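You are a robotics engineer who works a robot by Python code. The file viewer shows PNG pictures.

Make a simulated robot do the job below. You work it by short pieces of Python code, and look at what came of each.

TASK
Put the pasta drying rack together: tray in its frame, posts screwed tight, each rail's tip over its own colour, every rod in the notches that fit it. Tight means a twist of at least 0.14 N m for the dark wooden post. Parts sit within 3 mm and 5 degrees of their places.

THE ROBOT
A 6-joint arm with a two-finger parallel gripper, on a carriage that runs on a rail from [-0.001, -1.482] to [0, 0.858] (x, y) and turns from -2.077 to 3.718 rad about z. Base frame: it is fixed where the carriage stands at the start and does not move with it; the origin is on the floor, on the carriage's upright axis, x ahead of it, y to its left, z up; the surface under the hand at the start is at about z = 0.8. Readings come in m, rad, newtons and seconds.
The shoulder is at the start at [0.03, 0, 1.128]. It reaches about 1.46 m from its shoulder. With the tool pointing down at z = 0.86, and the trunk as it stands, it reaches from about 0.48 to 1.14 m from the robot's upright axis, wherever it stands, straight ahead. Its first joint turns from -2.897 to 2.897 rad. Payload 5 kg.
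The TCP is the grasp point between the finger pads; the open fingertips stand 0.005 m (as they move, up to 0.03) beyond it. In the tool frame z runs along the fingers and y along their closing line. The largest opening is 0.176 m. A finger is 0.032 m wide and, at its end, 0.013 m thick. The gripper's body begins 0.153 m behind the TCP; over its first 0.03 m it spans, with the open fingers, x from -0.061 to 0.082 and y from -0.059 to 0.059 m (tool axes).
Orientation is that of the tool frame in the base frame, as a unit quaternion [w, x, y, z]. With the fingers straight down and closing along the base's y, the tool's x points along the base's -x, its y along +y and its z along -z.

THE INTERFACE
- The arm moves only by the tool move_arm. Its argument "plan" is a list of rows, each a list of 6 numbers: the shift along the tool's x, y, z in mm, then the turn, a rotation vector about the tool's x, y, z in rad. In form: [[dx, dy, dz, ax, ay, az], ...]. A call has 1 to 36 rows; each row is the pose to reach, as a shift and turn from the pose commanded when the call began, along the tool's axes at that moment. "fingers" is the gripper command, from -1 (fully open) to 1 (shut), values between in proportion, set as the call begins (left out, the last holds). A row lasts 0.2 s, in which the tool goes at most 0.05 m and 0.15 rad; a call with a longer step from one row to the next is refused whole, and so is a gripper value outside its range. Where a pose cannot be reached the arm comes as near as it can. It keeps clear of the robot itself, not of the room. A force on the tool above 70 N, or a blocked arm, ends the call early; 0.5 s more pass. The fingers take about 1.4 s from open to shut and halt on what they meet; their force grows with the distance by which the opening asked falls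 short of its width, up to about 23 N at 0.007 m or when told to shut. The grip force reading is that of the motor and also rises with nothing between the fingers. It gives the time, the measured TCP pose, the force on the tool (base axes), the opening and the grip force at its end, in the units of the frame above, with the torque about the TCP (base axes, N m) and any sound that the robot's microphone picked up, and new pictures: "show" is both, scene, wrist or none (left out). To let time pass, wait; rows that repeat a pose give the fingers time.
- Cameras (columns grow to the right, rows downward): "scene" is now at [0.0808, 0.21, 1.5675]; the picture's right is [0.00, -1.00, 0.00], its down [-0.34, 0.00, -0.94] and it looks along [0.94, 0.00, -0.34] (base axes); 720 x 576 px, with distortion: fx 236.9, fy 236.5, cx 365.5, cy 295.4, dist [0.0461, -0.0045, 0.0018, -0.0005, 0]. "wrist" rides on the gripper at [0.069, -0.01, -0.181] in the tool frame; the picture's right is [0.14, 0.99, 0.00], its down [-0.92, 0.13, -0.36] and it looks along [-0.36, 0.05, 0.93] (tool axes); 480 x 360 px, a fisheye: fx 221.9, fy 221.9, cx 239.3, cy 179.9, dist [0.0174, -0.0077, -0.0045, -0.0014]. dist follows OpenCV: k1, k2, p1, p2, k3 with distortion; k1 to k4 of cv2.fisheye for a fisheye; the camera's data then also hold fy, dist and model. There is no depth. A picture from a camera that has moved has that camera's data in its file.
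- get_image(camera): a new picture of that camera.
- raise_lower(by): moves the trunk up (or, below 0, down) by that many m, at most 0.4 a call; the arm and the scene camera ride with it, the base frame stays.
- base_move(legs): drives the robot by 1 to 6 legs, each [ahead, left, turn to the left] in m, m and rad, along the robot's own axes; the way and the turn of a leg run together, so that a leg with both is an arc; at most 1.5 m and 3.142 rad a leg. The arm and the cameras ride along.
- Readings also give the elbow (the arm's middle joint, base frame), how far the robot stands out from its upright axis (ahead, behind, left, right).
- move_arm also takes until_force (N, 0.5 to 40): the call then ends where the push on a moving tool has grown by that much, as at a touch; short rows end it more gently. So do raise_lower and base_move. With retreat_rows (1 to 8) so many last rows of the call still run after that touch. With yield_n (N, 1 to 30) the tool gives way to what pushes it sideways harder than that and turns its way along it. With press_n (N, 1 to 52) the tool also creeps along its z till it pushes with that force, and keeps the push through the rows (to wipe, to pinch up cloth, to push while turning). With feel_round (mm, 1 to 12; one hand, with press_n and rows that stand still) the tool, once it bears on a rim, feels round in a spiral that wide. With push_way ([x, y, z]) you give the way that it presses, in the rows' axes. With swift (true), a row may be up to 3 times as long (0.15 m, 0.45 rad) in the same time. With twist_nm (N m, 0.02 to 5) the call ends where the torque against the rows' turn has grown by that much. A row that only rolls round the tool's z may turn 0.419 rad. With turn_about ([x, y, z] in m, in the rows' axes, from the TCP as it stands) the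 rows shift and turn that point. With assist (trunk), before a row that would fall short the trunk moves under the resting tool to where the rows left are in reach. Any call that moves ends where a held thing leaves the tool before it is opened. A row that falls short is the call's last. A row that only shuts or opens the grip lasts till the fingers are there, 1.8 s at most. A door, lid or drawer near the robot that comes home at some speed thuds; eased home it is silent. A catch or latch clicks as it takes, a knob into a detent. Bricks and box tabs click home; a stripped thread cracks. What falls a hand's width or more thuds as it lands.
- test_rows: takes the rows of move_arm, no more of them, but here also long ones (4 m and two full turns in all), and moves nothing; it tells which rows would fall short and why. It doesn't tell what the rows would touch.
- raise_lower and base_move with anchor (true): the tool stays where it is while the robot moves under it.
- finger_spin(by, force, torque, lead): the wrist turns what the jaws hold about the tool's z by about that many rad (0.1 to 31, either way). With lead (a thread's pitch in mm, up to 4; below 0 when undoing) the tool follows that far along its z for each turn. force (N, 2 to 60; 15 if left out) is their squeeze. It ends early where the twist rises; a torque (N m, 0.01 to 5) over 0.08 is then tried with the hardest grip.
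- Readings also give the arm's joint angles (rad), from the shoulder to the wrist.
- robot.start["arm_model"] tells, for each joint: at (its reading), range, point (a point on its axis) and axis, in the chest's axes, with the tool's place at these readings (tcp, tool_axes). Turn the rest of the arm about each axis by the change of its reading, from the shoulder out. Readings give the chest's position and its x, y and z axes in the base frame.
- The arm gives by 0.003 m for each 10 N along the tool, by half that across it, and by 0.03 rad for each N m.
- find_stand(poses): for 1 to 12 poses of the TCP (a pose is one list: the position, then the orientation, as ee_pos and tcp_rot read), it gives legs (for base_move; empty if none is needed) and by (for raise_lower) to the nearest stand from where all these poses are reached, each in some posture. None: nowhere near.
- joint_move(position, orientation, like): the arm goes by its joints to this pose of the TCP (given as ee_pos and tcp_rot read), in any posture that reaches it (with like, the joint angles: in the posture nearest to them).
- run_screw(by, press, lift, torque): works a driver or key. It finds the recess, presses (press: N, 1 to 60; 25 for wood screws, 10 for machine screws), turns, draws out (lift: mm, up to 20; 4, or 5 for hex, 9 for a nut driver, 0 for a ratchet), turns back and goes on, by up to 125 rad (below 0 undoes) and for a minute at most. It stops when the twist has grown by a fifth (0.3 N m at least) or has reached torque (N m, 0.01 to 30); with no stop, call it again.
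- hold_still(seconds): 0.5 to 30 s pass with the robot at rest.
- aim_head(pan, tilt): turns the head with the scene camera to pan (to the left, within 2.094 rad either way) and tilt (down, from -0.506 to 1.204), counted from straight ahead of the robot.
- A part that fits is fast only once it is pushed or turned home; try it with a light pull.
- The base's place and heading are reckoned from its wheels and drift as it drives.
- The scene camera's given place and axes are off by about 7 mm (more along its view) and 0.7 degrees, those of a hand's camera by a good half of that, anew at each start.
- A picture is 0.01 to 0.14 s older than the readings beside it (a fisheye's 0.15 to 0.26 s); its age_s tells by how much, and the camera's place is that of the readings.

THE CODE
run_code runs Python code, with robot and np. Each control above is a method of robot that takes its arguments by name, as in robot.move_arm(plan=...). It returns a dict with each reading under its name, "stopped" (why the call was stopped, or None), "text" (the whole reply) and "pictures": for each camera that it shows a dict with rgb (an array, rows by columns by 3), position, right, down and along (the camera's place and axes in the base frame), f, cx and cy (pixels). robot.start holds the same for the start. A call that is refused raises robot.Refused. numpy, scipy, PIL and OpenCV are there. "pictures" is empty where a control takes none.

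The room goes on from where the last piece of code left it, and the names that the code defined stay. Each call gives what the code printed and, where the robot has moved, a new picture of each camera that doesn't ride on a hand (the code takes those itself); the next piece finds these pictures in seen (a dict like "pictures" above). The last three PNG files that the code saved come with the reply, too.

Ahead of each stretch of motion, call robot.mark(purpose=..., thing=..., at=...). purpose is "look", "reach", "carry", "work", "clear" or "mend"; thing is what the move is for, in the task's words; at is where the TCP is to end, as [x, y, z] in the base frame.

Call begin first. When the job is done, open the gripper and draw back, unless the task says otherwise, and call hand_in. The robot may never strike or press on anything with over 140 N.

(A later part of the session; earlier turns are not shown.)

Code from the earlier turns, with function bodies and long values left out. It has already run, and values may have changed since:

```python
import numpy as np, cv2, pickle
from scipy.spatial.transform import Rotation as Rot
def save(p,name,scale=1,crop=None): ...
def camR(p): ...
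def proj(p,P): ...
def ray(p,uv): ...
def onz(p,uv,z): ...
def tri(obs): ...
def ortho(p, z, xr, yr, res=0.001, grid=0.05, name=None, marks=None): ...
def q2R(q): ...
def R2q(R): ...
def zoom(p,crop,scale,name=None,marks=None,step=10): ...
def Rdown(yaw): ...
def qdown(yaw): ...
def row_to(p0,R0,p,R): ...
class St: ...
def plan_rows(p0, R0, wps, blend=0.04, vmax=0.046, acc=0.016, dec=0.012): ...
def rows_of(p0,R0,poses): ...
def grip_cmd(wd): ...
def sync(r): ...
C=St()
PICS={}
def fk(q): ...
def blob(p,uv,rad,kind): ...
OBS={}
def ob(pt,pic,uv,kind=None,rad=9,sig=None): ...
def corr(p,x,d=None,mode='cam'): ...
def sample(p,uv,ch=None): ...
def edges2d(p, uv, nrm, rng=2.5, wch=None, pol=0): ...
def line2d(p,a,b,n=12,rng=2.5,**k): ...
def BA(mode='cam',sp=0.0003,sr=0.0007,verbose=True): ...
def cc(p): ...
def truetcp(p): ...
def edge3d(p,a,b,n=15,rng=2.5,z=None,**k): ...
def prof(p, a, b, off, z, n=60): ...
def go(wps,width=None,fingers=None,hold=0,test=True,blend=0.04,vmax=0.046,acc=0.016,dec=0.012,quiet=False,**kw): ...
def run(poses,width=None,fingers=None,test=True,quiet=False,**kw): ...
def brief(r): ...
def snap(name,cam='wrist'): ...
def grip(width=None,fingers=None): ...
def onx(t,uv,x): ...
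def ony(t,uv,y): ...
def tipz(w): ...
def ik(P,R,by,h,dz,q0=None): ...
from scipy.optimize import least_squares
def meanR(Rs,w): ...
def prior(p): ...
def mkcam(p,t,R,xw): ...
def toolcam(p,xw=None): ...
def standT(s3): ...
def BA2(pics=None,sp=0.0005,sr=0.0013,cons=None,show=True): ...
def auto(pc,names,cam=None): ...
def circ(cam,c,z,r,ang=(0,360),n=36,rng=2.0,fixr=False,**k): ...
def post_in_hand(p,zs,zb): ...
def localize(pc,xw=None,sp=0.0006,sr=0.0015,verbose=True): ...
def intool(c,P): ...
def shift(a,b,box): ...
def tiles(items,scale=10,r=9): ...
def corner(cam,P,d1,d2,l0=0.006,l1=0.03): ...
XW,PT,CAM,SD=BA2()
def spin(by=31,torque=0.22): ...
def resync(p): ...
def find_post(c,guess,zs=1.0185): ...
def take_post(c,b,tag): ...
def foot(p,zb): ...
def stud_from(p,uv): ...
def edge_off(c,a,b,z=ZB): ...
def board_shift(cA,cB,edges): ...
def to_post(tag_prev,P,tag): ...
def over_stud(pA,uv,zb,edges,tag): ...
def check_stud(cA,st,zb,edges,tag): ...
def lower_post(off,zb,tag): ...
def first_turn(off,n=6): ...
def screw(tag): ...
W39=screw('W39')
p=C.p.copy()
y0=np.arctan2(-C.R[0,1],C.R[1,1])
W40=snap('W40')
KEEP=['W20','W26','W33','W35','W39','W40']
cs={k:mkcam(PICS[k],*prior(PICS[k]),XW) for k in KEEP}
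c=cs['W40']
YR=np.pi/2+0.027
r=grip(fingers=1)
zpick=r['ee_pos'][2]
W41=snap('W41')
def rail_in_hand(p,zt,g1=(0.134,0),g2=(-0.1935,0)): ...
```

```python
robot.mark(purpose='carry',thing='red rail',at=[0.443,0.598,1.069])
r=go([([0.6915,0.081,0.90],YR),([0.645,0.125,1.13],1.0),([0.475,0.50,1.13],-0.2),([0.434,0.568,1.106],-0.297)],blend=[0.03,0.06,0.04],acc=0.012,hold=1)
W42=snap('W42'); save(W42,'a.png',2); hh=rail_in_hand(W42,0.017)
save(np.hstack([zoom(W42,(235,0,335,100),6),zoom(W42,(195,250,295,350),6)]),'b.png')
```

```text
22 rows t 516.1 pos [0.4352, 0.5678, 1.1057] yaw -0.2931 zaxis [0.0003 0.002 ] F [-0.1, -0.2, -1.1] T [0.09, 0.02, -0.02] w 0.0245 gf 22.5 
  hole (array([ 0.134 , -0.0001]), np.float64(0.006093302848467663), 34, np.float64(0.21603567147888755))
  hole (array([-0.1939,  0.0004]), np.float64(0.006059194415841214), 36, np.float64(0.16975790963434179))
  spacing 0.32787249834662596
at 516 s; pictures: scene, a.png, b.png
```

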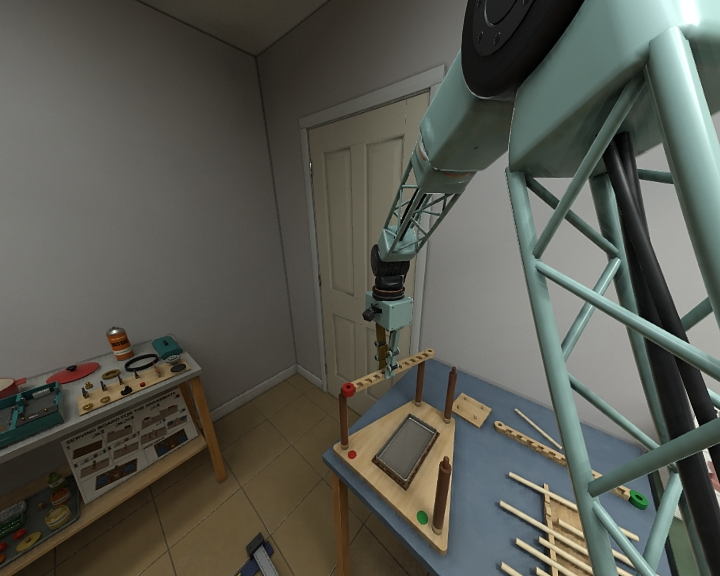

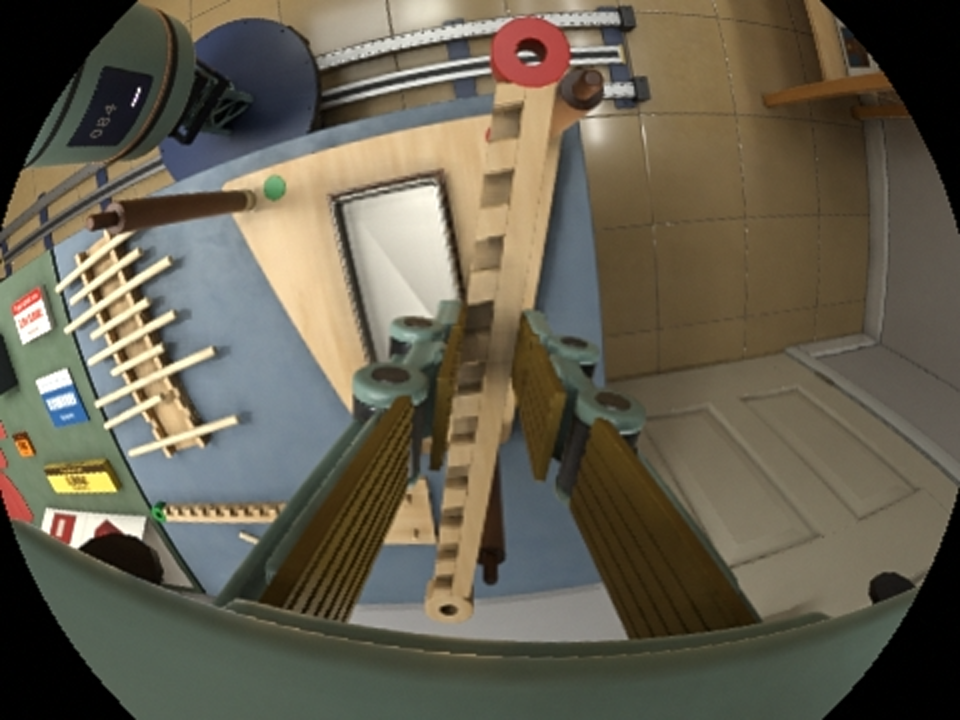

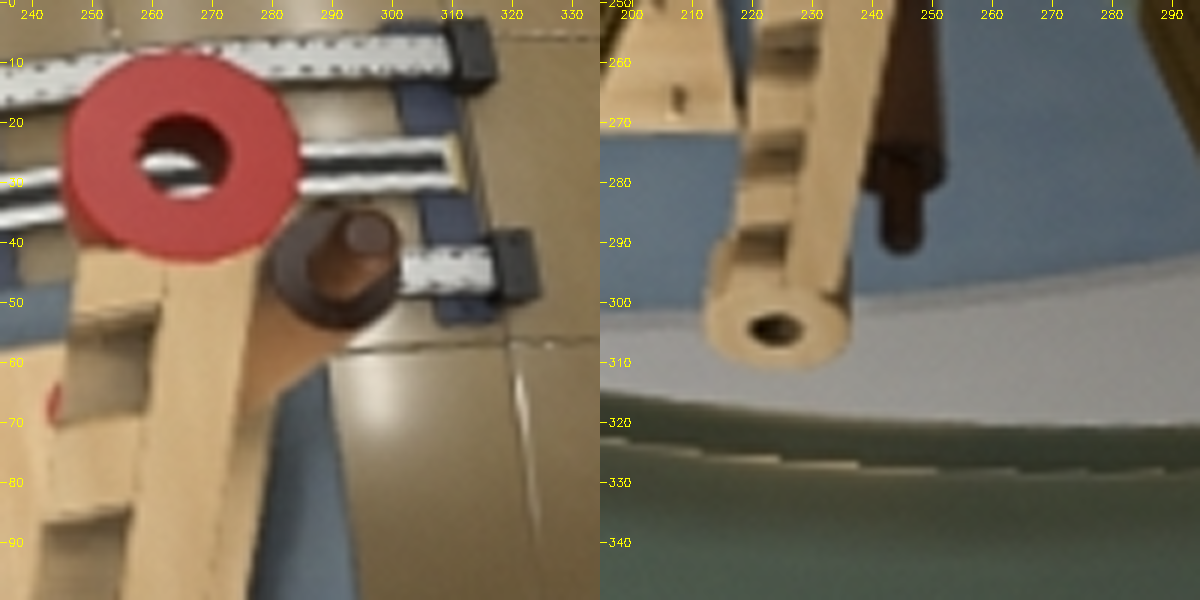

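```python
ZSH=1.0345; ZPIN=1.059
def pins(p,uvN,uvF):
    c=mkcam(p,*prior(p),XW); out=[]
    for uv,near in ((uvN,1),(uvF,0)):
        g=onz(c,uv,ZPIN); y0=np.degrees(np.arctan2(*(g-c['position'])[[1,0]]))
        sh=circ(c,g,ZSH,0.0125,n=48,rng=2,fixr=True) if near else circ(c,g,ZSH,0.0125,ang=(y0-110,y0+110),n=40,rng=2,fixr=True)
        tp=circ(c,g,ZPIN-0.0012,0.0058,ang=(y0-100,y0+100),n=24,rng=1.8,fixr=True)
        print('pick',g,'\n shoulder',sh,'\n pin',tp); out.append((g[:2]+tp[0])/2 if not near else (g[:2]+tp[0]+sh[0])/3)
    print('spacing',np.linalg.norm(out[0]-out[1])); return c,out
zoom(W42,(275,25,310,60),16,'a.png'); zoom(W42,(230,265,262,297),16,'b.png')
cA,PN=pins(W42,(295.7,38.8),(244.7,289.5))
H=[cA['T']+cA['TR']@np.r_[h,0.035] for h in hh]; print(H,PN)
print([intool(cA,np.r_[q,ZPIN]) for q in PN])
```

```text
pick [0.3158 0.6399 1.059 ] 
 shoulder (array([0.316 , 0.6402]), 0.0125, 37, np.float64(0.17033022792399893)) 
 pin (array([0.3165, 0.6404]), 0.0058, 22, np.float64(0.20229268658111074))
pick [0.6284 0.5407 1.059 ] 
 shoulder (array([0.6276, 0.5408]), 0.0125, 28, np.float64(0.11836621376850198)) 
 pin (array([0.6297, 0.541 ]), 0.0058, 24, np.float64(0.34990175044400956))
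spacing 0.32832980030534575
[array([0.3077, 0.6068, 1.0717]), array([0.6216, 0.5122, 1.0717])] [array([0.3161, 0.6401]), array([0.629 , 0.5408])]
[array([0.1356, 0.0342, 0.0477]), array([-0.1927,  0.03  ,  0.0477])]
at 516 s; pictures: a.png, b.png
```

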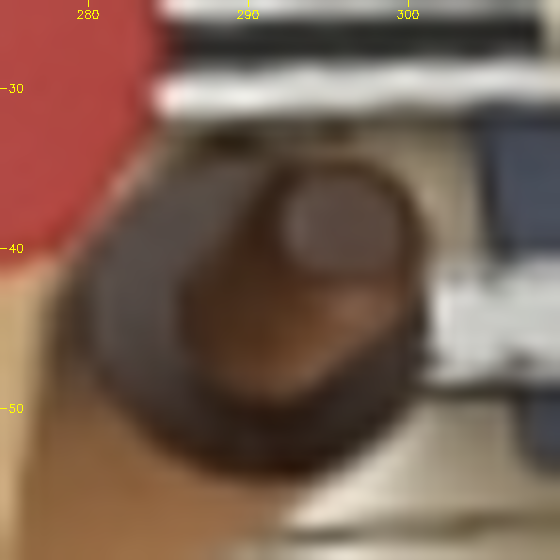

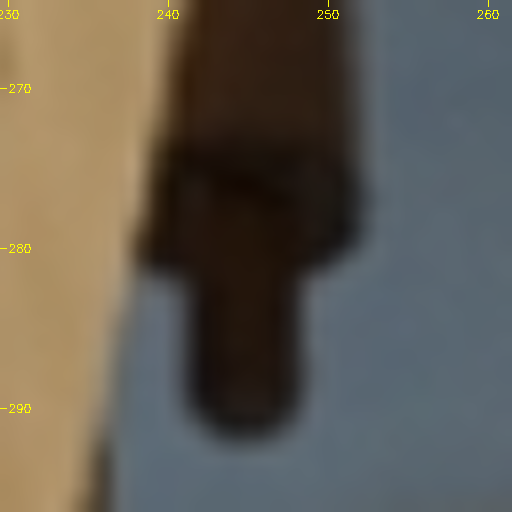

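```python
src7=r'''
def patch(c,P,half,res):
    k=np.arange(-half,half+1)*res; X,Y=np.meshgrid(k,k,indexing='ij')
    Q=np.stack([P[0]+X,P[1]+Y,np.full_like(X,P[2])],-1); return sample(c,proj(c,Q))
def match(cA,cB,P,npx=7):
    dist=np.linalg.norm(P-cA['position']); res=dist/222/2
    A=patch(cA,P,2*npx,res); B=patch(cB,P,2*npx+10,res)
    m=cv2.matchTemplate(B,A,cv2.TM_CCOEFF_NORMED); _,mx,_,(j,i)=cv2.minMaxLoc(m)
    if not(0<i<m.shape[0]-1 and 0<j<m.shape[1]-1): return None
    H=np.array([[m[i+1,j]+m[i-1,j]-2*mx,(m[i+1,j+1]+m[i-1,j-1]-m[i+1,j-1]-m[i-1,j+1])/4],[0,m[i,j+1]+m[i,j-1]-2*mx]]); H[1,0]=H[0,1]
    if np.linalg.eigvalsh(-H).min()<0.004: return None
    d=-np.linalg.solve(H,[(m[i+1,j]-m[i-1,j])/2,(m[i,j+1]-m[i,j-1])/2])
    return P+np.r_[(np.array([i,j])+d-10)*res,0],mx
def track(cA,pB,pts,sp=0.001,sr=0.004,show=None):
    t0,R0=prior(pB); mk=lambda d:mkcam(pB,t0+d[:3],Rot.from_rotvec(d[3:]).as_matrix()@R0,XW); d=np.zeros(6)
    for it in range(2):
        cB=mk(d); Ps=[];UV=[]
        for P in pts:
            o=match(cA,cB,np.array(P,float))
            if o is not None and o[1]>0.8: Ps.append(P); UV.append(proj(cB,o[0]))
        Ps=np.array(Ps); UV=np.array(UV)
        o=least_squares(lambda d:np.r_[((proj(mk(d),Ps)-UV)/0.2).ravel(),d[:3]/sp,d[3:]/sr],d,x_scale=0.001,loss='cauchy'); d=o.x
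    cB=mk(d); e=np.linalg.norm(proj(cB,Ps)-UV,axis=1); print('track: n',len(Ps),'good',(e<0.5).sum(),'median %.2f px'%np.median(e),'d',d*1000)
    if show: zoom(pB,(0,0,480,360),2,show,marks=UV[e<0.5],step=40)
    return cB
def feats(c,regions,n=60):
    # regions: (z, polygon in pixels)
    g=cv2.cvtColor(c['rgb'],cv2.COLOR_RGB2GRAY); out=[]
    for z,poly in regions:
        m=np.zeros_like(g); cv2.fillPoly(m,[np.array(poly,np.int32)],255)
        f=cv2.goodFeaturesToTrack(g,n,0.02,8,mask=m)
        if f is not None: out+=list(onz(c,f.reshape(-1,2),z))
    return out
'''
open('lib.py','a').write(src7); exec(src7)
def align_rail(c,hh,PN,zbot):
    H=np.array([(c['T']+c['TR']@np.r_[h,zbot])[:2] for h in hh]); PN=np.array(PN)
    a=H[0]-H[1]; b=PN[0]-PN[1]; dth=np.arctan2(a[0]*b[1]-a[1]*b[0],a@b); Rz=Rot.from_euler('z',dth).as_matrix()
    H2=(H-c['T'][:2])@Rz[:2,:2].T+c['T'][:2]; u=b/np.linalg.norm(b); n=np.array([-u[1],u[0]])
    e=PN-H2; d=n*(e@n).mean()+u*(0.8*e[0]@u+0.2*e[1]@u)
    print('hole errors (along,across) mm',np.round((PN-H)@np.array([u,n]).T*1000,2).tolist(),'-> shift',d*1000,'turn',dth)
    return np.r_[d,0],Rz
d,Rz=align_rail(cA,hh,PN,0.035)
p=C.p+d; R=Rz@C.R; p[2]=C.p[2]-(cA['T'][2]-0.035-ZPIN-0.004)
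r=go([(p+[0,0,0.006],R),(p,R)],blend=0.005,acc=0.01,dec=0.006,hold=1)
W43=snap('W43')
REG=[(0.8233,[(120,90),(235,62),(225,130),(180,150),(160,150)]),(0.80,[(20,130),(130,130),(160,230),(90,270),(15,240)]),(0.0,[(325,20),(380,20),(420,60),(425,160),(310,180),(305,70)]),(0.0,[(100,5),(240,2),(240,8),(165,15)])]
FE=feats(cA,REG)+[onz(cA,(45,111),ZPIN)]
cB=track(cA,W43,FE,show='a.png'); hh2=rail_in_hand(W43,0.017); d,Rz=align_rail(cB,hh,PN,0.035)
zoom(W43,(235,0,300,60),12,'b.png',marks=[proj(cB,np.r_[PN[0],ZPIN])]);
```

```text
hole errors (along,across) mm [[2.08, -34.31], [1.59, -29.55]] -> shift [ 7.9042 31.4469] turn -0.014527322100320112
6 rows t 517.3 pos [0.4425, 0.6012, 1.0968] yaw -0.3073 zaxis [0. 0.] F [-0.7, 0.7, -1.8] T [0.0, 0.04, -0.06] w 0.0245 gf 22.8 
track: n 71 good 66 median 0.12 px d [ 0.7529 -0.3853  0.9754  5.197  -0.4162 -1.1543]
  hole (array([ 0.1334, -0.0001]), np.float64(0.006522574298500115), 36, np.float64(0.06980231122866166))
  hole (array([-0.1939,  0.0004]), np.float64(0.006052984784474488), 36, np.float64(0.16710932700889214))
  spacing 0.3272565760774512
hole errors (along,across) mm [[0.05, 0.85], [-0.41, 0.39]] -> shift [-0.1635 -0.6447] turn 0.0014054350180989432
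at 517 s; pictures: scene, a.png, b.png
```

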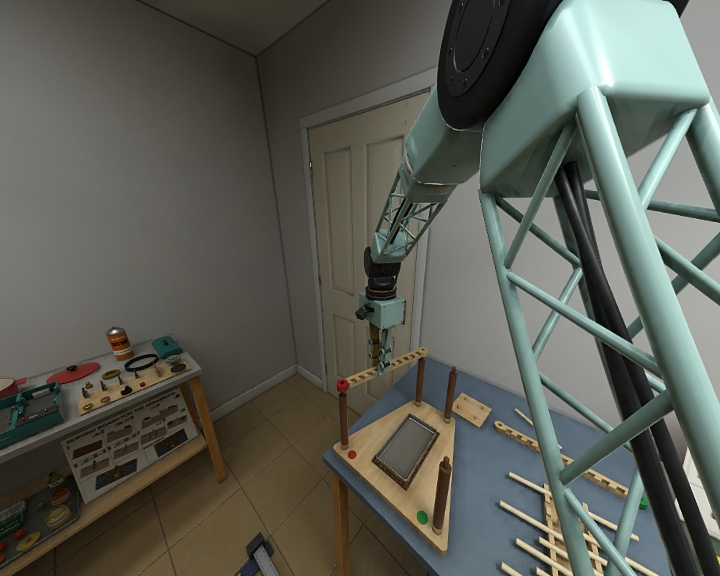

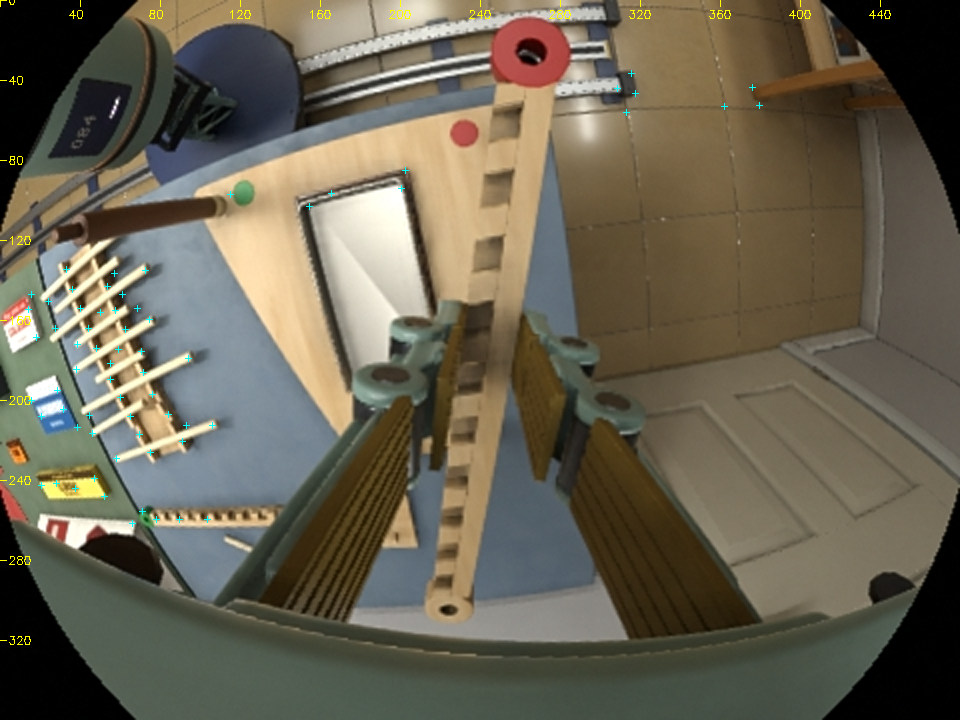

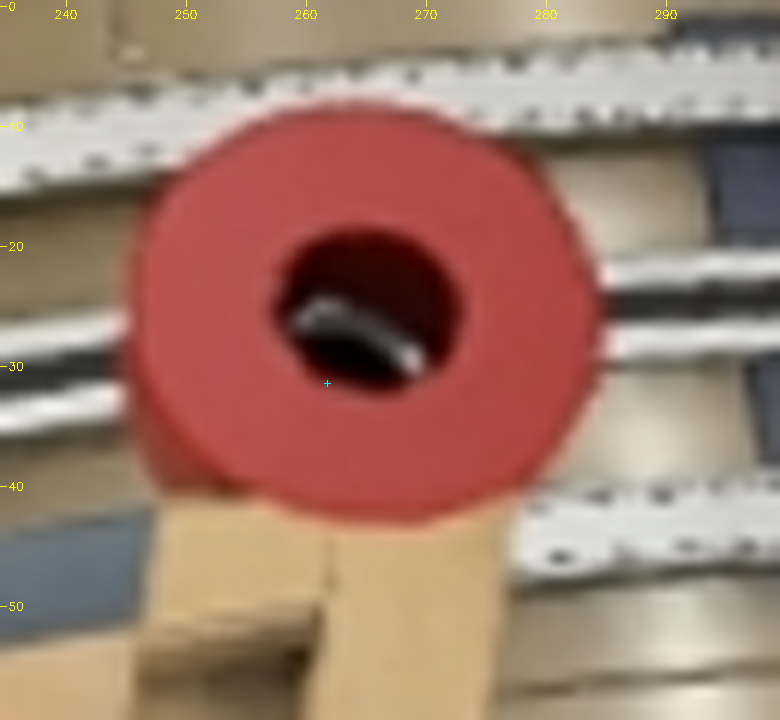

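```python
p=C.p+d; R=Rz@C.R
r=run([(p+[0,0,-0.001],R),(p+[0,0,-0.003],R),(p+[0,0,-0.0055],R)]+[(p+[0,0,-0.0055-0.004*k],R) for k in range(1,9)],until_force=5)
print('rise since pick',r['ee_pos'][2]-zpick,'expected',ZSH-0.800)
W44=snap('W44'); rail_in_hand(W44,0.017)
save(np.hstack([zoom(W44,(235,0,300,65),9),zoom(W44,(192,265,257,330),9)]),'b.png')
S=snap('S44','scene'); zoom(S,(325,335,470,420),8,'a.png');
```

```text
11 rows t 519.9 pos [0.4413, 0.5997, 1.0705] yaw -0.3073 zaxis [ 0.002  -0.0003] F [-0.6, -0.4, 1.0] T [0.05, 0.07, 0.1] w 0.0245 gf 21.8 stopped
   > stopped in row 10: the force on the tool changed by as much as was asked; the commanded pose now lies on the row's line, as far along as the tool got
rise since pick 0.23470000000000002 expected 0.23449999999999993
  hole (array([ 0.133 , -0.0006]), np.float64(0.006227130198552009), 36, np.float64(0.2938722216152766))
  hole (array([-0.1945,  0.0003]), np.float64(0.006461952012905333), 36, np.float64(0.1577910102512304))
  spacing 0.32750763943769967
at 520 s; pictures: scene, b.png, a.png
```

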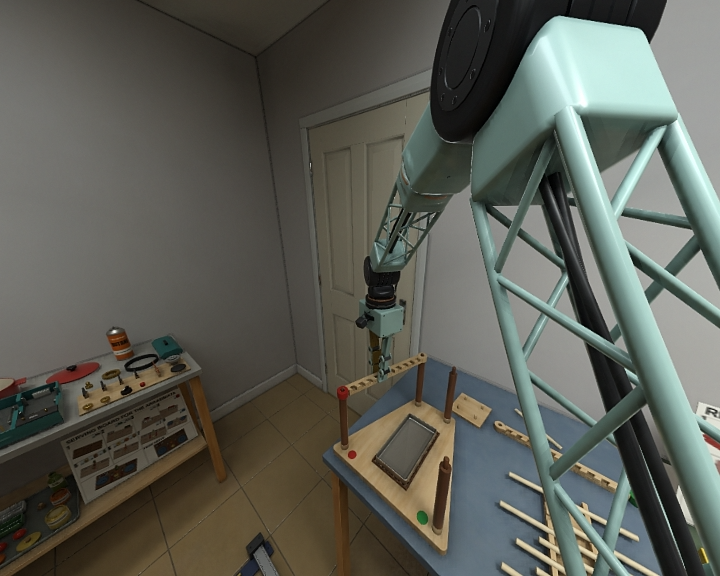

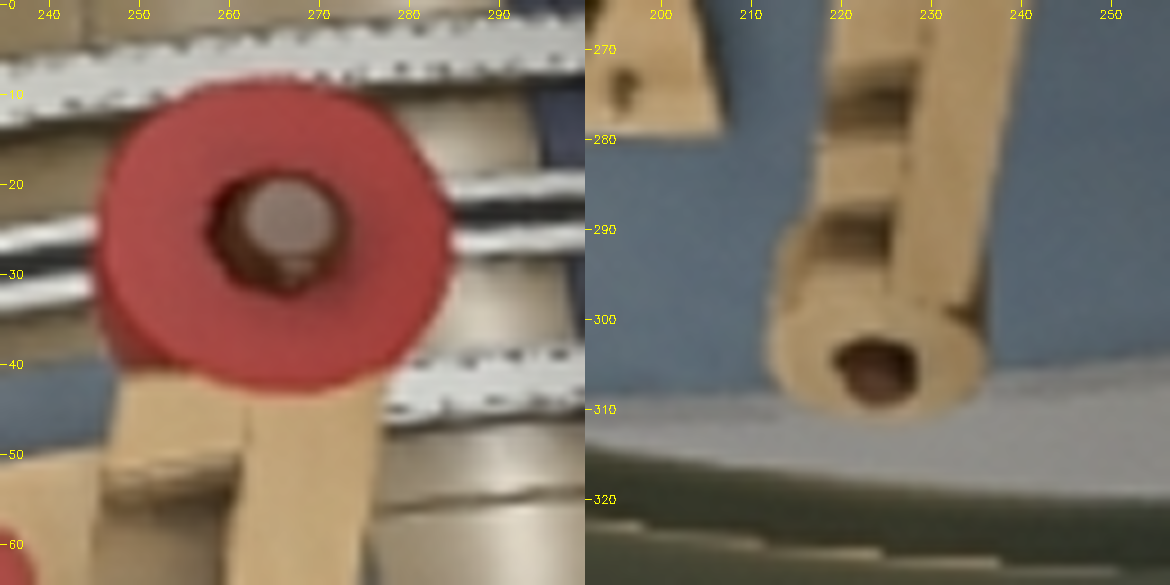

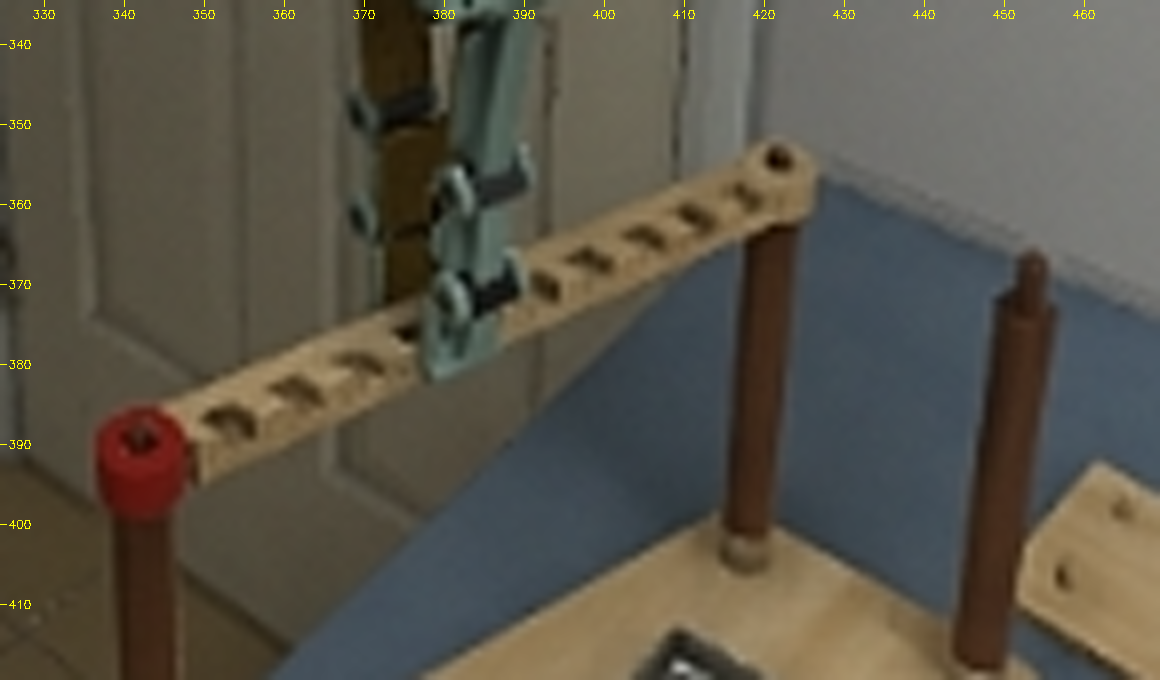

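```python
robot.mark(purpose='clear',thing='red rail',at=[0.4413,0.5997,1.13])
r=grip(width=0.04)
robot.mark(purpose='reach',thing='green rail',at=[0.7443,0.0825,0.835])
p=C.p.copy(); YG=np.pi/2-0.001
r=go([(np.r_[p[:2],1.14],C.R),([0.66,0.28,1.125],0.9),([0.74,0.10,0.95],YG),([0.7443,0.0825,0.87],YG)],blend=[0.03,0.07,0.05],hold=1)
W45=snap('W45'); save(W45,'a.png',2)
c=mkcam(W45,*prior(W45),XW); print(c['T'])
GH=[circ(c,g,0.818,0.0063,rng=3.5) for g in ([0.7442,-0.0523],[0.7445,0.2757])]; print(GH)
S=snap('S45','scene'); zoom(S,(325,335,470,420),8,'b.png');
```

```text
t 520.6 pos [0.4413, 0.5997, 1.0704] yaw -0.3073 zaxis [ 0.002  -0.0003] F [0.8, 0.2, 0.0] T [-0.02, -0.04, 0.0] w 0.0403 gf 0.1 
   > mean force: [0.07, 0.26, -0.05]
22 rows t 525.4 pos [0.7452, 0.0819, 0.8693] yaw 1.5651 zaxis [-0.0028  0.0028] F [0.2, 1.1, -0.3] T [0.0, 0.01, 0.05] w 0.0403 gf 0.1 
[0.7446 0.0824 0.8702]
[(array([ 0.7445, -0.052 ]), np.float64(0.006458407294941261), 36, np.float64(0.07669668805150055)), (array([0.7447, 0.2775]), np.float64(0.00598937329474636), 36, np.float64(0.09315336850756595))]
at 525 s; pictures: scene, a.png, b.png
```

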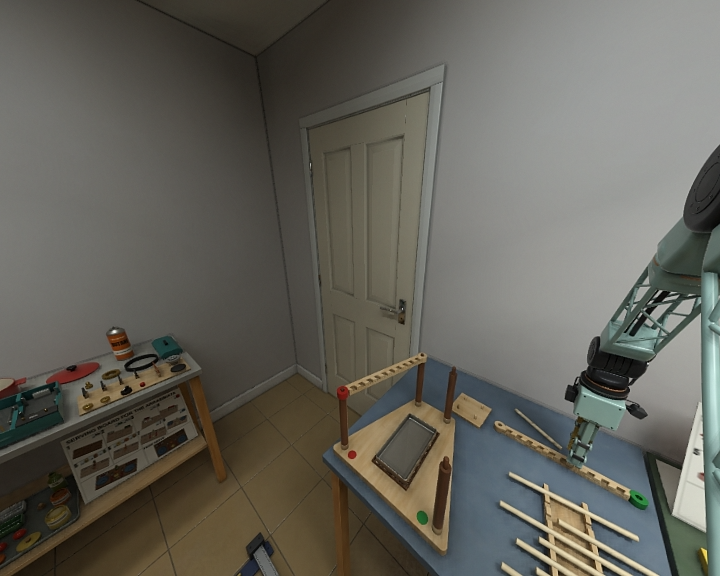

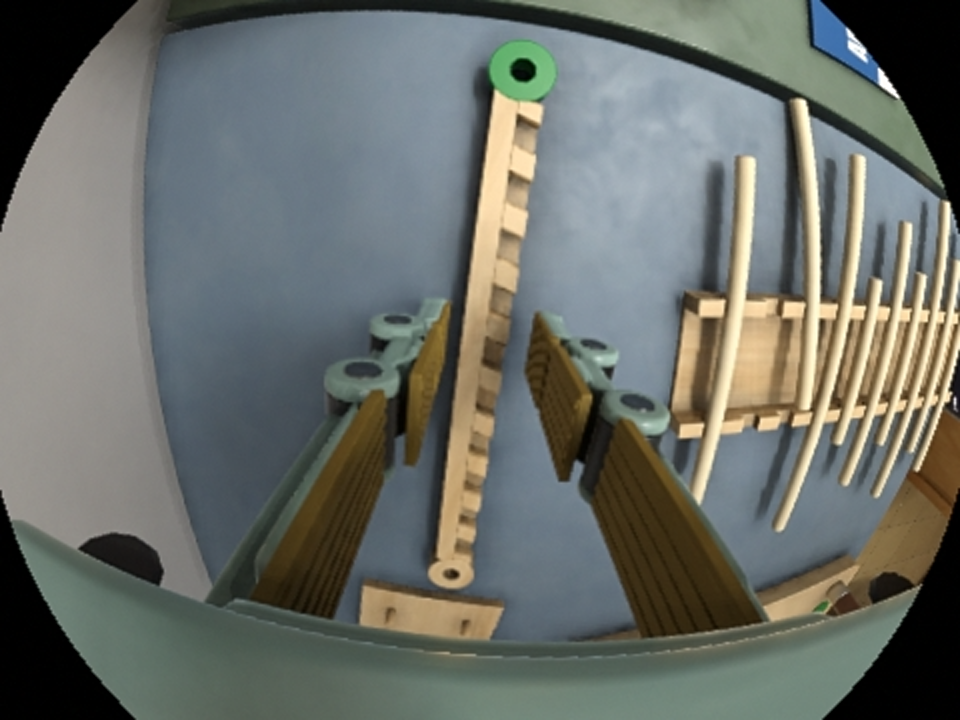

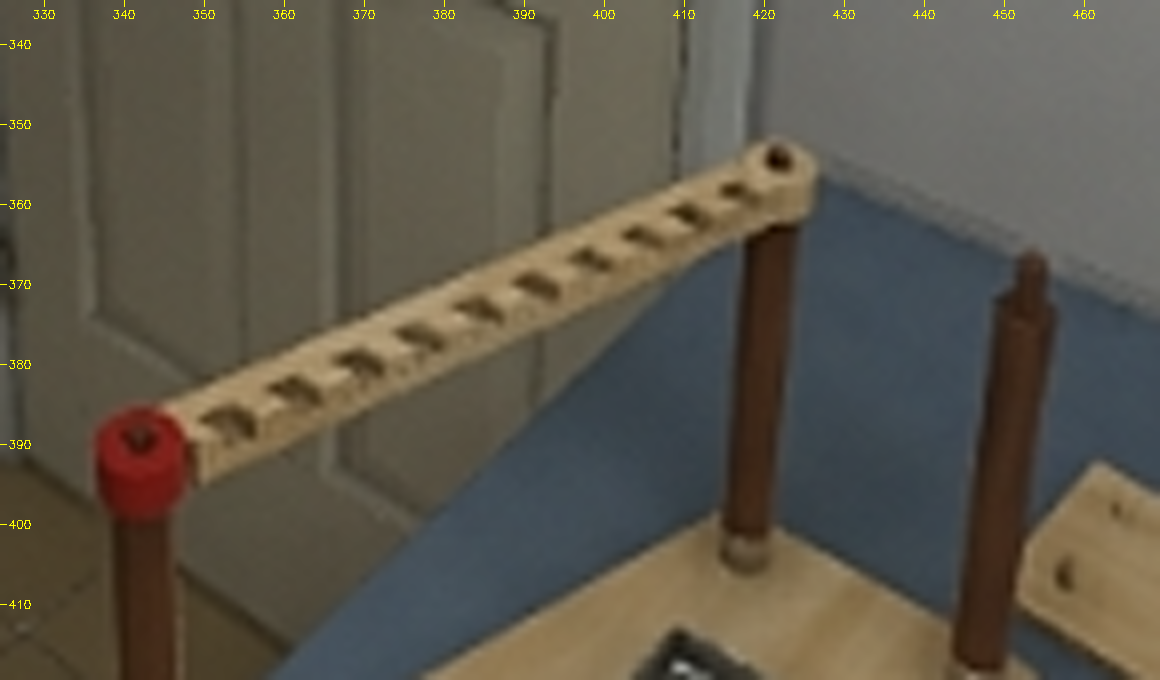

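```python
C.p=c['T'].copy(); C.R=c['TR'].copy()
r=go([([0.7440,0.0825,0.835],YG)],dec=0.008)
r=grip(fingers=1); zpick=r['ee_pos'][2]; assert 0.022<r['gripper_width']<0.027
W46=snap('W46'); hh=rail_in_hand(W46,0.017)
robot.mark(purpose='carry',thing='green rail',at=[0.445,0.365,1.069])
r=go([([0.744,0.0825,0.90],YG),([0.68,0.11,1.13],1.1),([0.50,0.29,1.13],0.4),([0.4548,0.3348,1.106],0.312)],blend=[0.03,0.06,0.04],acc=0.012,hold=1)
W47=snap('W47'); save(W47,'a.png',2); hh=rail_in_hand(W47,0.017)
save(np.hstack([zoom(W47,(265,15,315,65),12),zoom(W47,(220,260,270,310),12)]),'b.png')
```

```text
4 rows t 526.6 pos [0.7447, 0.0831, 0.8331] yaw 1.5765 zaxis [ 0.     -0.0057] F [-0.1, 0.6, 0.5] T [-0.05, -0.1, 0.0] w 0.0403 gf 0.1 
t 527.3 pos [0.7442, 0.0838, 0.8337] yaw 1.5765 zaxis [ 0.0014 -0.0042] F [0.2, -1.1, -0.1] T [0.05, -0.01, 0.04] w 0.0249 gf 23.0 
   > mean force: [-0.25, -0.04, 0.27]
  hole (array([0.1347, 0.0005]), np.float64(0.006479504715490461), 36, np.float64(0.053890949313766506))
  hole (array([-0.1961,  0.0001]), np.float64(0.006193621099354531), 36, np.float64(0.10069115893868426))
  spacing 0.3308295263303274
18 rows t 531.2 pos [0.455, 0.3359, 1.105] yaw 0.3112 zaxis [ 0.0026 -0.0036] F [-0.1, -0.7, -1.8] T [0.01, 0.06, 0.01] w 0.0249 gf 22.2 
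  hole (array([0.1347, 0.0003]), np.float64(0.006487273262046063), 36, np.float64(0.12962170470506504))
  hole (array([-0.1965,  0.0001]), np.float64(0.006208845931562563), 36, np.float64(0.09357294151076745))
  spacing 0.3311871824431078
at 531 s; pictures: scene, a.png, b.png
```

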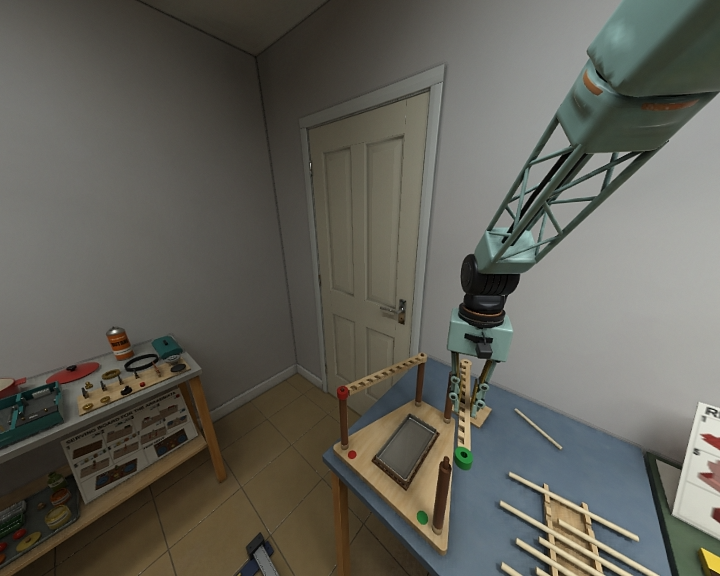

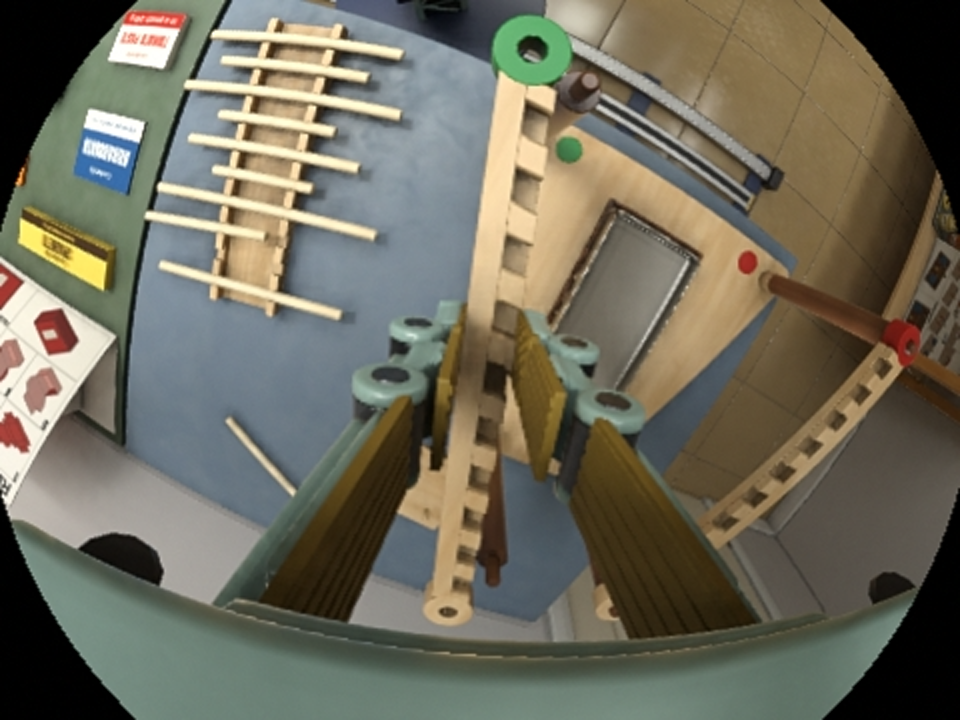

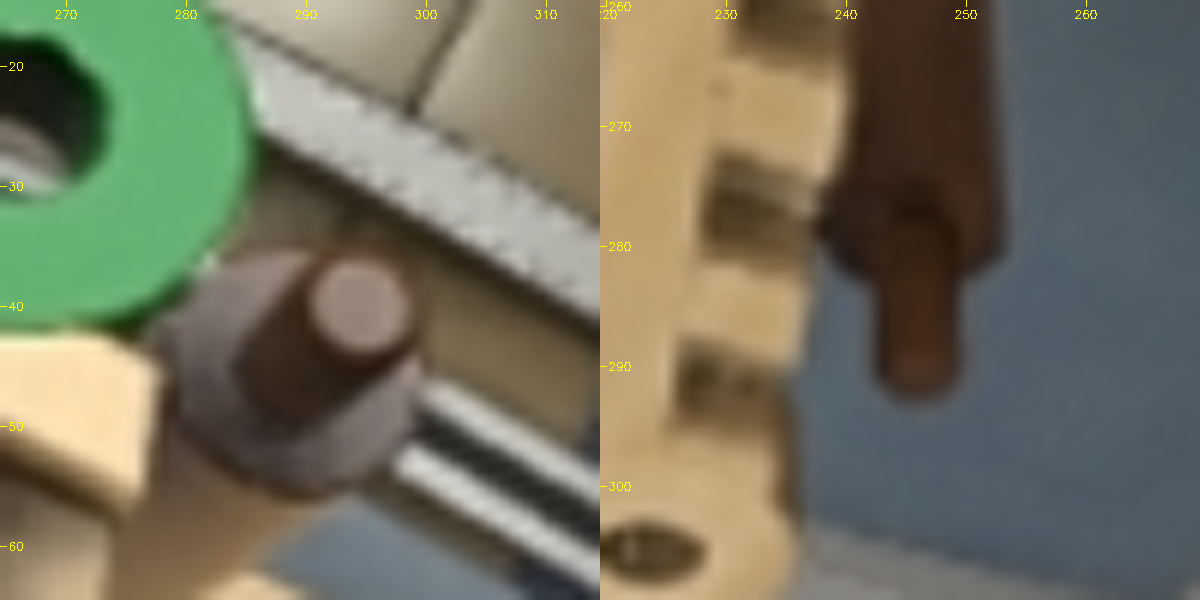

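```python
hh=rail_in_hand(W47,0.015)
cA,PN=pins(W47,(294.4,39.7),(245.9,290.3))
d,Rz=align_rail(cA,hh,PN,0.033)
p=C.p+d; R=Rz@C.R; p[2]=C.p[2]-(cA['T'][2]-0.033-ZPIN-0.004)
r=go([(p+[0,0,0.006],R),(p,R)],blend=0.005,acc=0.01,dec=0.006,hold=1)
W48=snap('W48')
REG=[(0.8233,[(282,62),(375,122),(365,150),(330,165),(282,130)]),(0.815,[(10,100),(70,10),(205,15),(195,170),(60,150)]),(0.0,[(330,20),(385,25),(440,90),(430,140),(400,120),(340,65)])]
cB=track(cA,W48,feats(cA,REG),show='a.png'); d,Rz=align_rail(cB,hh,PN,0.033)
zoom(W48,(235,0,300,60),12,'b.png',marks=[proj(cB,np.r_[PN[0],ZPIN])]);
```

```text
hole (array([0.134 , 0.0001]), np.float64(0.00641918352092552), 36, np.float64(0.1302963775840363))
  hole (array([-0.1938,  0.    ]), np.float64(0.0061441970940444), 36, np.float64(0.09180962372797856))
  spacing 0.3277554807030203
pick [0.3176 0.325  1.059 ] 
 shoulder (array([0.3185, 0.3254]), 0.0125, 43, np.float64(0.6221086754400352)) 
 pin (array([0.3195, 0.3249]), 0.0058, 23, np.float64(0.39869747867688626))
pick [0.6284 0.424  1.059 ] 
 shoulder (array([0.6284, 0.4241]), 0.0125, 38, np.float64(0.2665322356474875)) 
 pin (array([0.6299, 0.4252]), 0.0058, 24, np.float64(0.28018434032684153))
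spacing 0.3261768719996129
hole errors (along,across) mm [[-0.75, -31.97], [0.83, -31.71]] -> shift [-9.3074 30.4779] turn -0.0007880022119501875
6 rows t 532.5 pos [0.4441, 0.3659, 1.0938] yaw 0.3132 zaxis [-0.001  -0.0062] F [0.1, 0.0, -1.2] T [-0.01, 0.04, 0.06] w 0.0249 gf 22.5 
track: n 81 good 73 median 0.14 px d [ 0.1381  0.8828  1.8146  3.851   3.4286 -7.0034]
hole errors (along,across) mm [[-0.12, 1.88], [1.45, 0.39]] -> shift [ 0.205  -1.2685] turn 0.004545183773390661
at 533 s; pictures: scene, a.png, b.png
```

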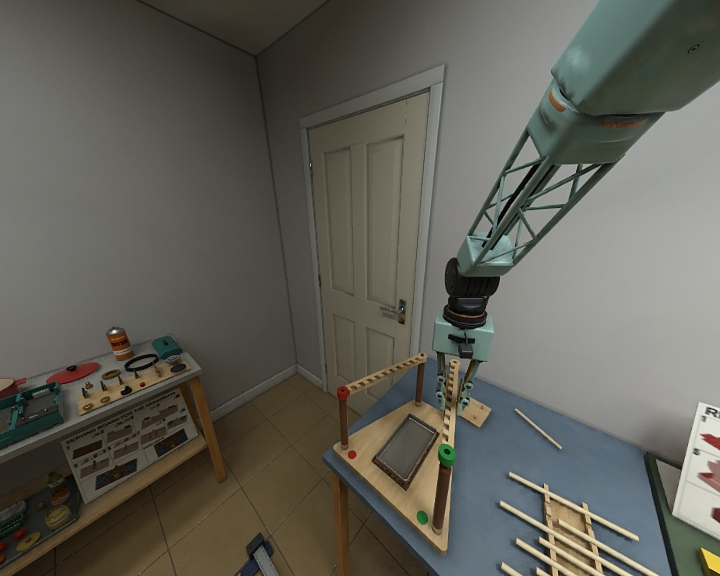

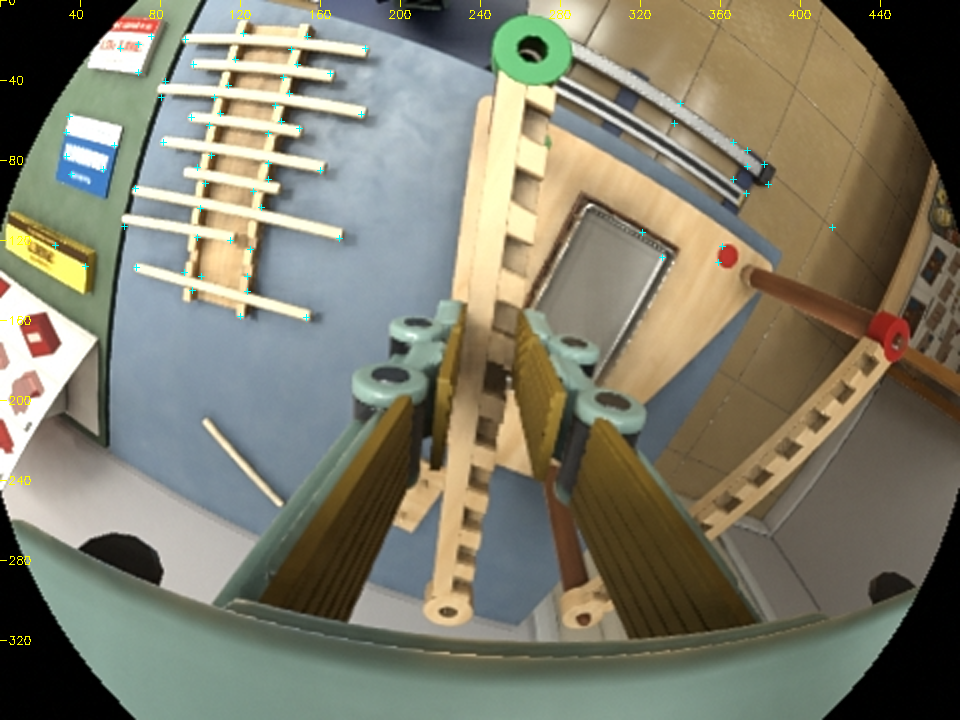

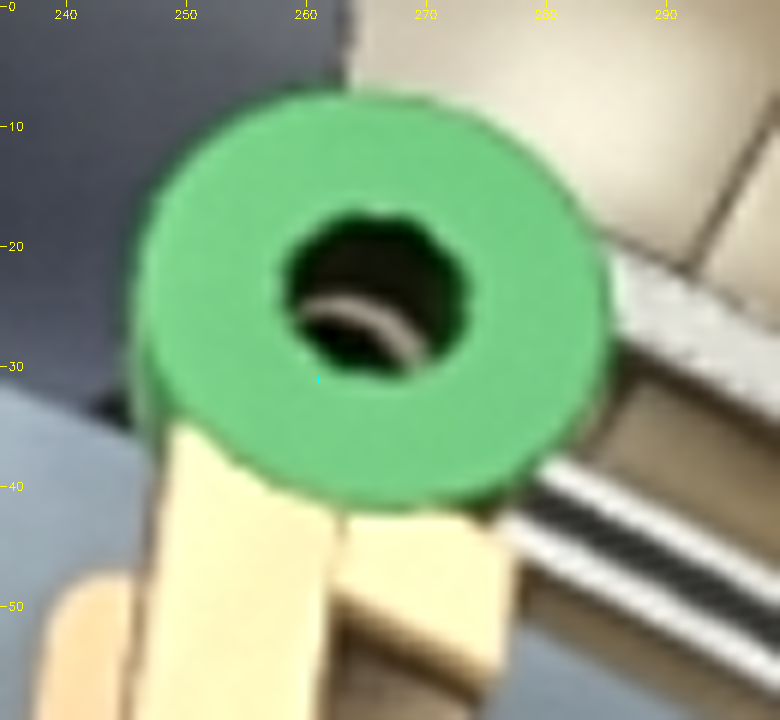

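```python
PN=[np.array([0.3178,0.3251]),np.array([0.6288,0.4243])]
d,Rz=align_rail(cB,hh,PN,0.033)
p=C.p+d; R=Rz@C.R
r=run([(p+[0,0,-0.0005],R),(p+[0,0,-0.002],R),(p+[0,0,-0.0045],R)]+[(p+[0,0,-0.0045-0.004*k],R) for k in range(1,9)],until_force=5)
print('rise since pick',r['ee_pos'][2]-zpick,'expected',ZSH-0.800)
W49=snap('W49'); rail_in_hand(W49,0.015)
save(np.hstack([zoom(W49,(235,0,300,65),9),zoom(W49,(192,265,257,330),9)]),'b.png')
```

```text
hole errors (along,across) mm [[0.56, 1.68], [1.88, 0.57]] -> shift [-0.4119 -1.4194] turn 0.003400329163209492
11 rows t 535.1 pos [0.4442, 0.3654, 1.0698] yaw 0.3132 zaxis [ 0.0006 -0.004 ] F [0.0, 0.4, 1.7] T [0.03, 0.04, 0.05] w 0.0249 gf 23.0 stopped
   > stopped in row 10: the force on the tool changed by as much as was asked; the commanded pose now lies on the row's line, as far along as the tool got
rise since pick 0.2361000000000001 expected 0.23449999999999993
  hole (array([0.1334, 0.0001]), np.float64(0.005962145178915212), 35, np.float64(0.2165720918767093))
  hole (array([-0.1925,  0.0002]), np.float64(0.006429720610684825), 36, np.float64(0.17841683875971429))
  spacing 0.3259385517402718
at 535 s; pictures: scene, b.png
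```

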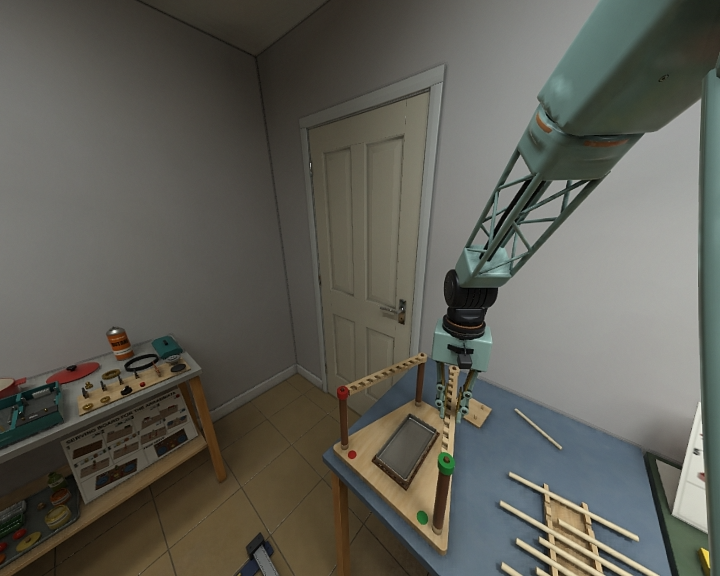

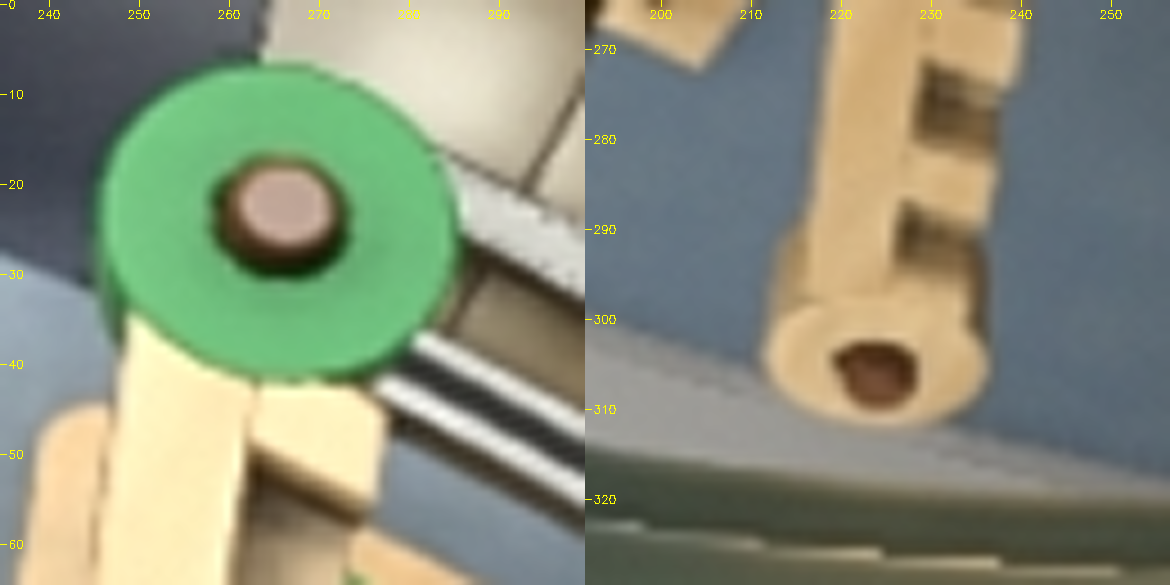

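```python
for k in ['W22','W40','W41','W45','W47','W48','W49','W39','W35','W42','W43']: CAM[k]=mkcam(PICS[k],*prior(PICS[k]),XW)
ims=[ortho(CAM[k],0.832,(0.27,0.65),(-0.11,0.25),res=0.0005,grid=0.02) for k in ['W47','W41']]
save(np.hstack(ims),'a.png')
ims=[ortho(CAM[k],0.832,(0.27,0.65),(-0.11,0.25),res=0.0005,grid=0.02) for k in ['W22','W40']]
save(np.hstack(ims),'b.png')
for by,dz in [(-0.37,0),(-0.40,0),(-0.40,0.03),(-0.38,-0.03)]:
    print(by,dz)
    for k,P in {'rod0':[0.312,0.045,0.855],'rod0 up':[0.312,0.05,0.92],'lone':[0.84,0.17,0.83],'far':[0.60,0.483,1.125]}.items():
        q,e=ik(P,Rdown(np.pi/2),by,0.7,dz); print('  %-9s'%k,q,'%.4f'%e)
```

```text
-0.37 0
  rod0      [-0.2398  0.5731  2.4508  0.0001  0.1177 -0.631 ] 0.0000
  rod0 up   [-0.2458  0.4505  2.4169  0.      0.2741 -0.625 ] 0.0000
  lone      [ 0.1327  1.0227  1.2401  0.      0.8788 -1.0034] 0.0000
  far       [-0.2653  0.915   0.8165  0.      1.41   -0.6054] 0.0000
-0.4 0
  rod0      [-0.2742  0.5844  2.3989  0.0001  0.1583 -0.5966] 0.0000
  rod0 up   [-0.2796  0.4685  2.3658  0.      0.3073 -0.5912] 0.0000
  lone      [ 0.107   1.0472  1.1797  0.      0.9147 -0.9777] 0.0000
  far       [-0.2818  0.985   0.6644  0.      1.4921 -0.589 ] 0.0000
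-0.4 0.03
  rod0      [-0.2742  0.6416  2.4044  0.0001  0.0956 -0.5967] 0.0000
  rod0 up   [-0.2796  0.5219  2.3791  0.      0.2405 -0.5912] 0.0000
  lone      [ 0.107   1.0767  1.1819  0.      0.8829 -0.9777] 0.0000
  far       [-0.2818  0.9863  0.7251  0.      1.4302 -0.589 ] 0.0000
-0.38 -0.03
  rod0      [-0.2517  0.5188  2.4242  0.0001  0.1986 -0.6192] 0.0000
  rod0 up   [-0.2574  0.4032  2.3829  0.      0.3555 -0.6134] 0.0000
  lone      [ 0.124   1.0021  1.215   0.      0.9245 -0.9948] 0.0000
  far       [-0.2709  0.9357  0.7083  0.      1.4975 -0.5999] 0.0000
at 535 s; pictures: a.png, b.png
```

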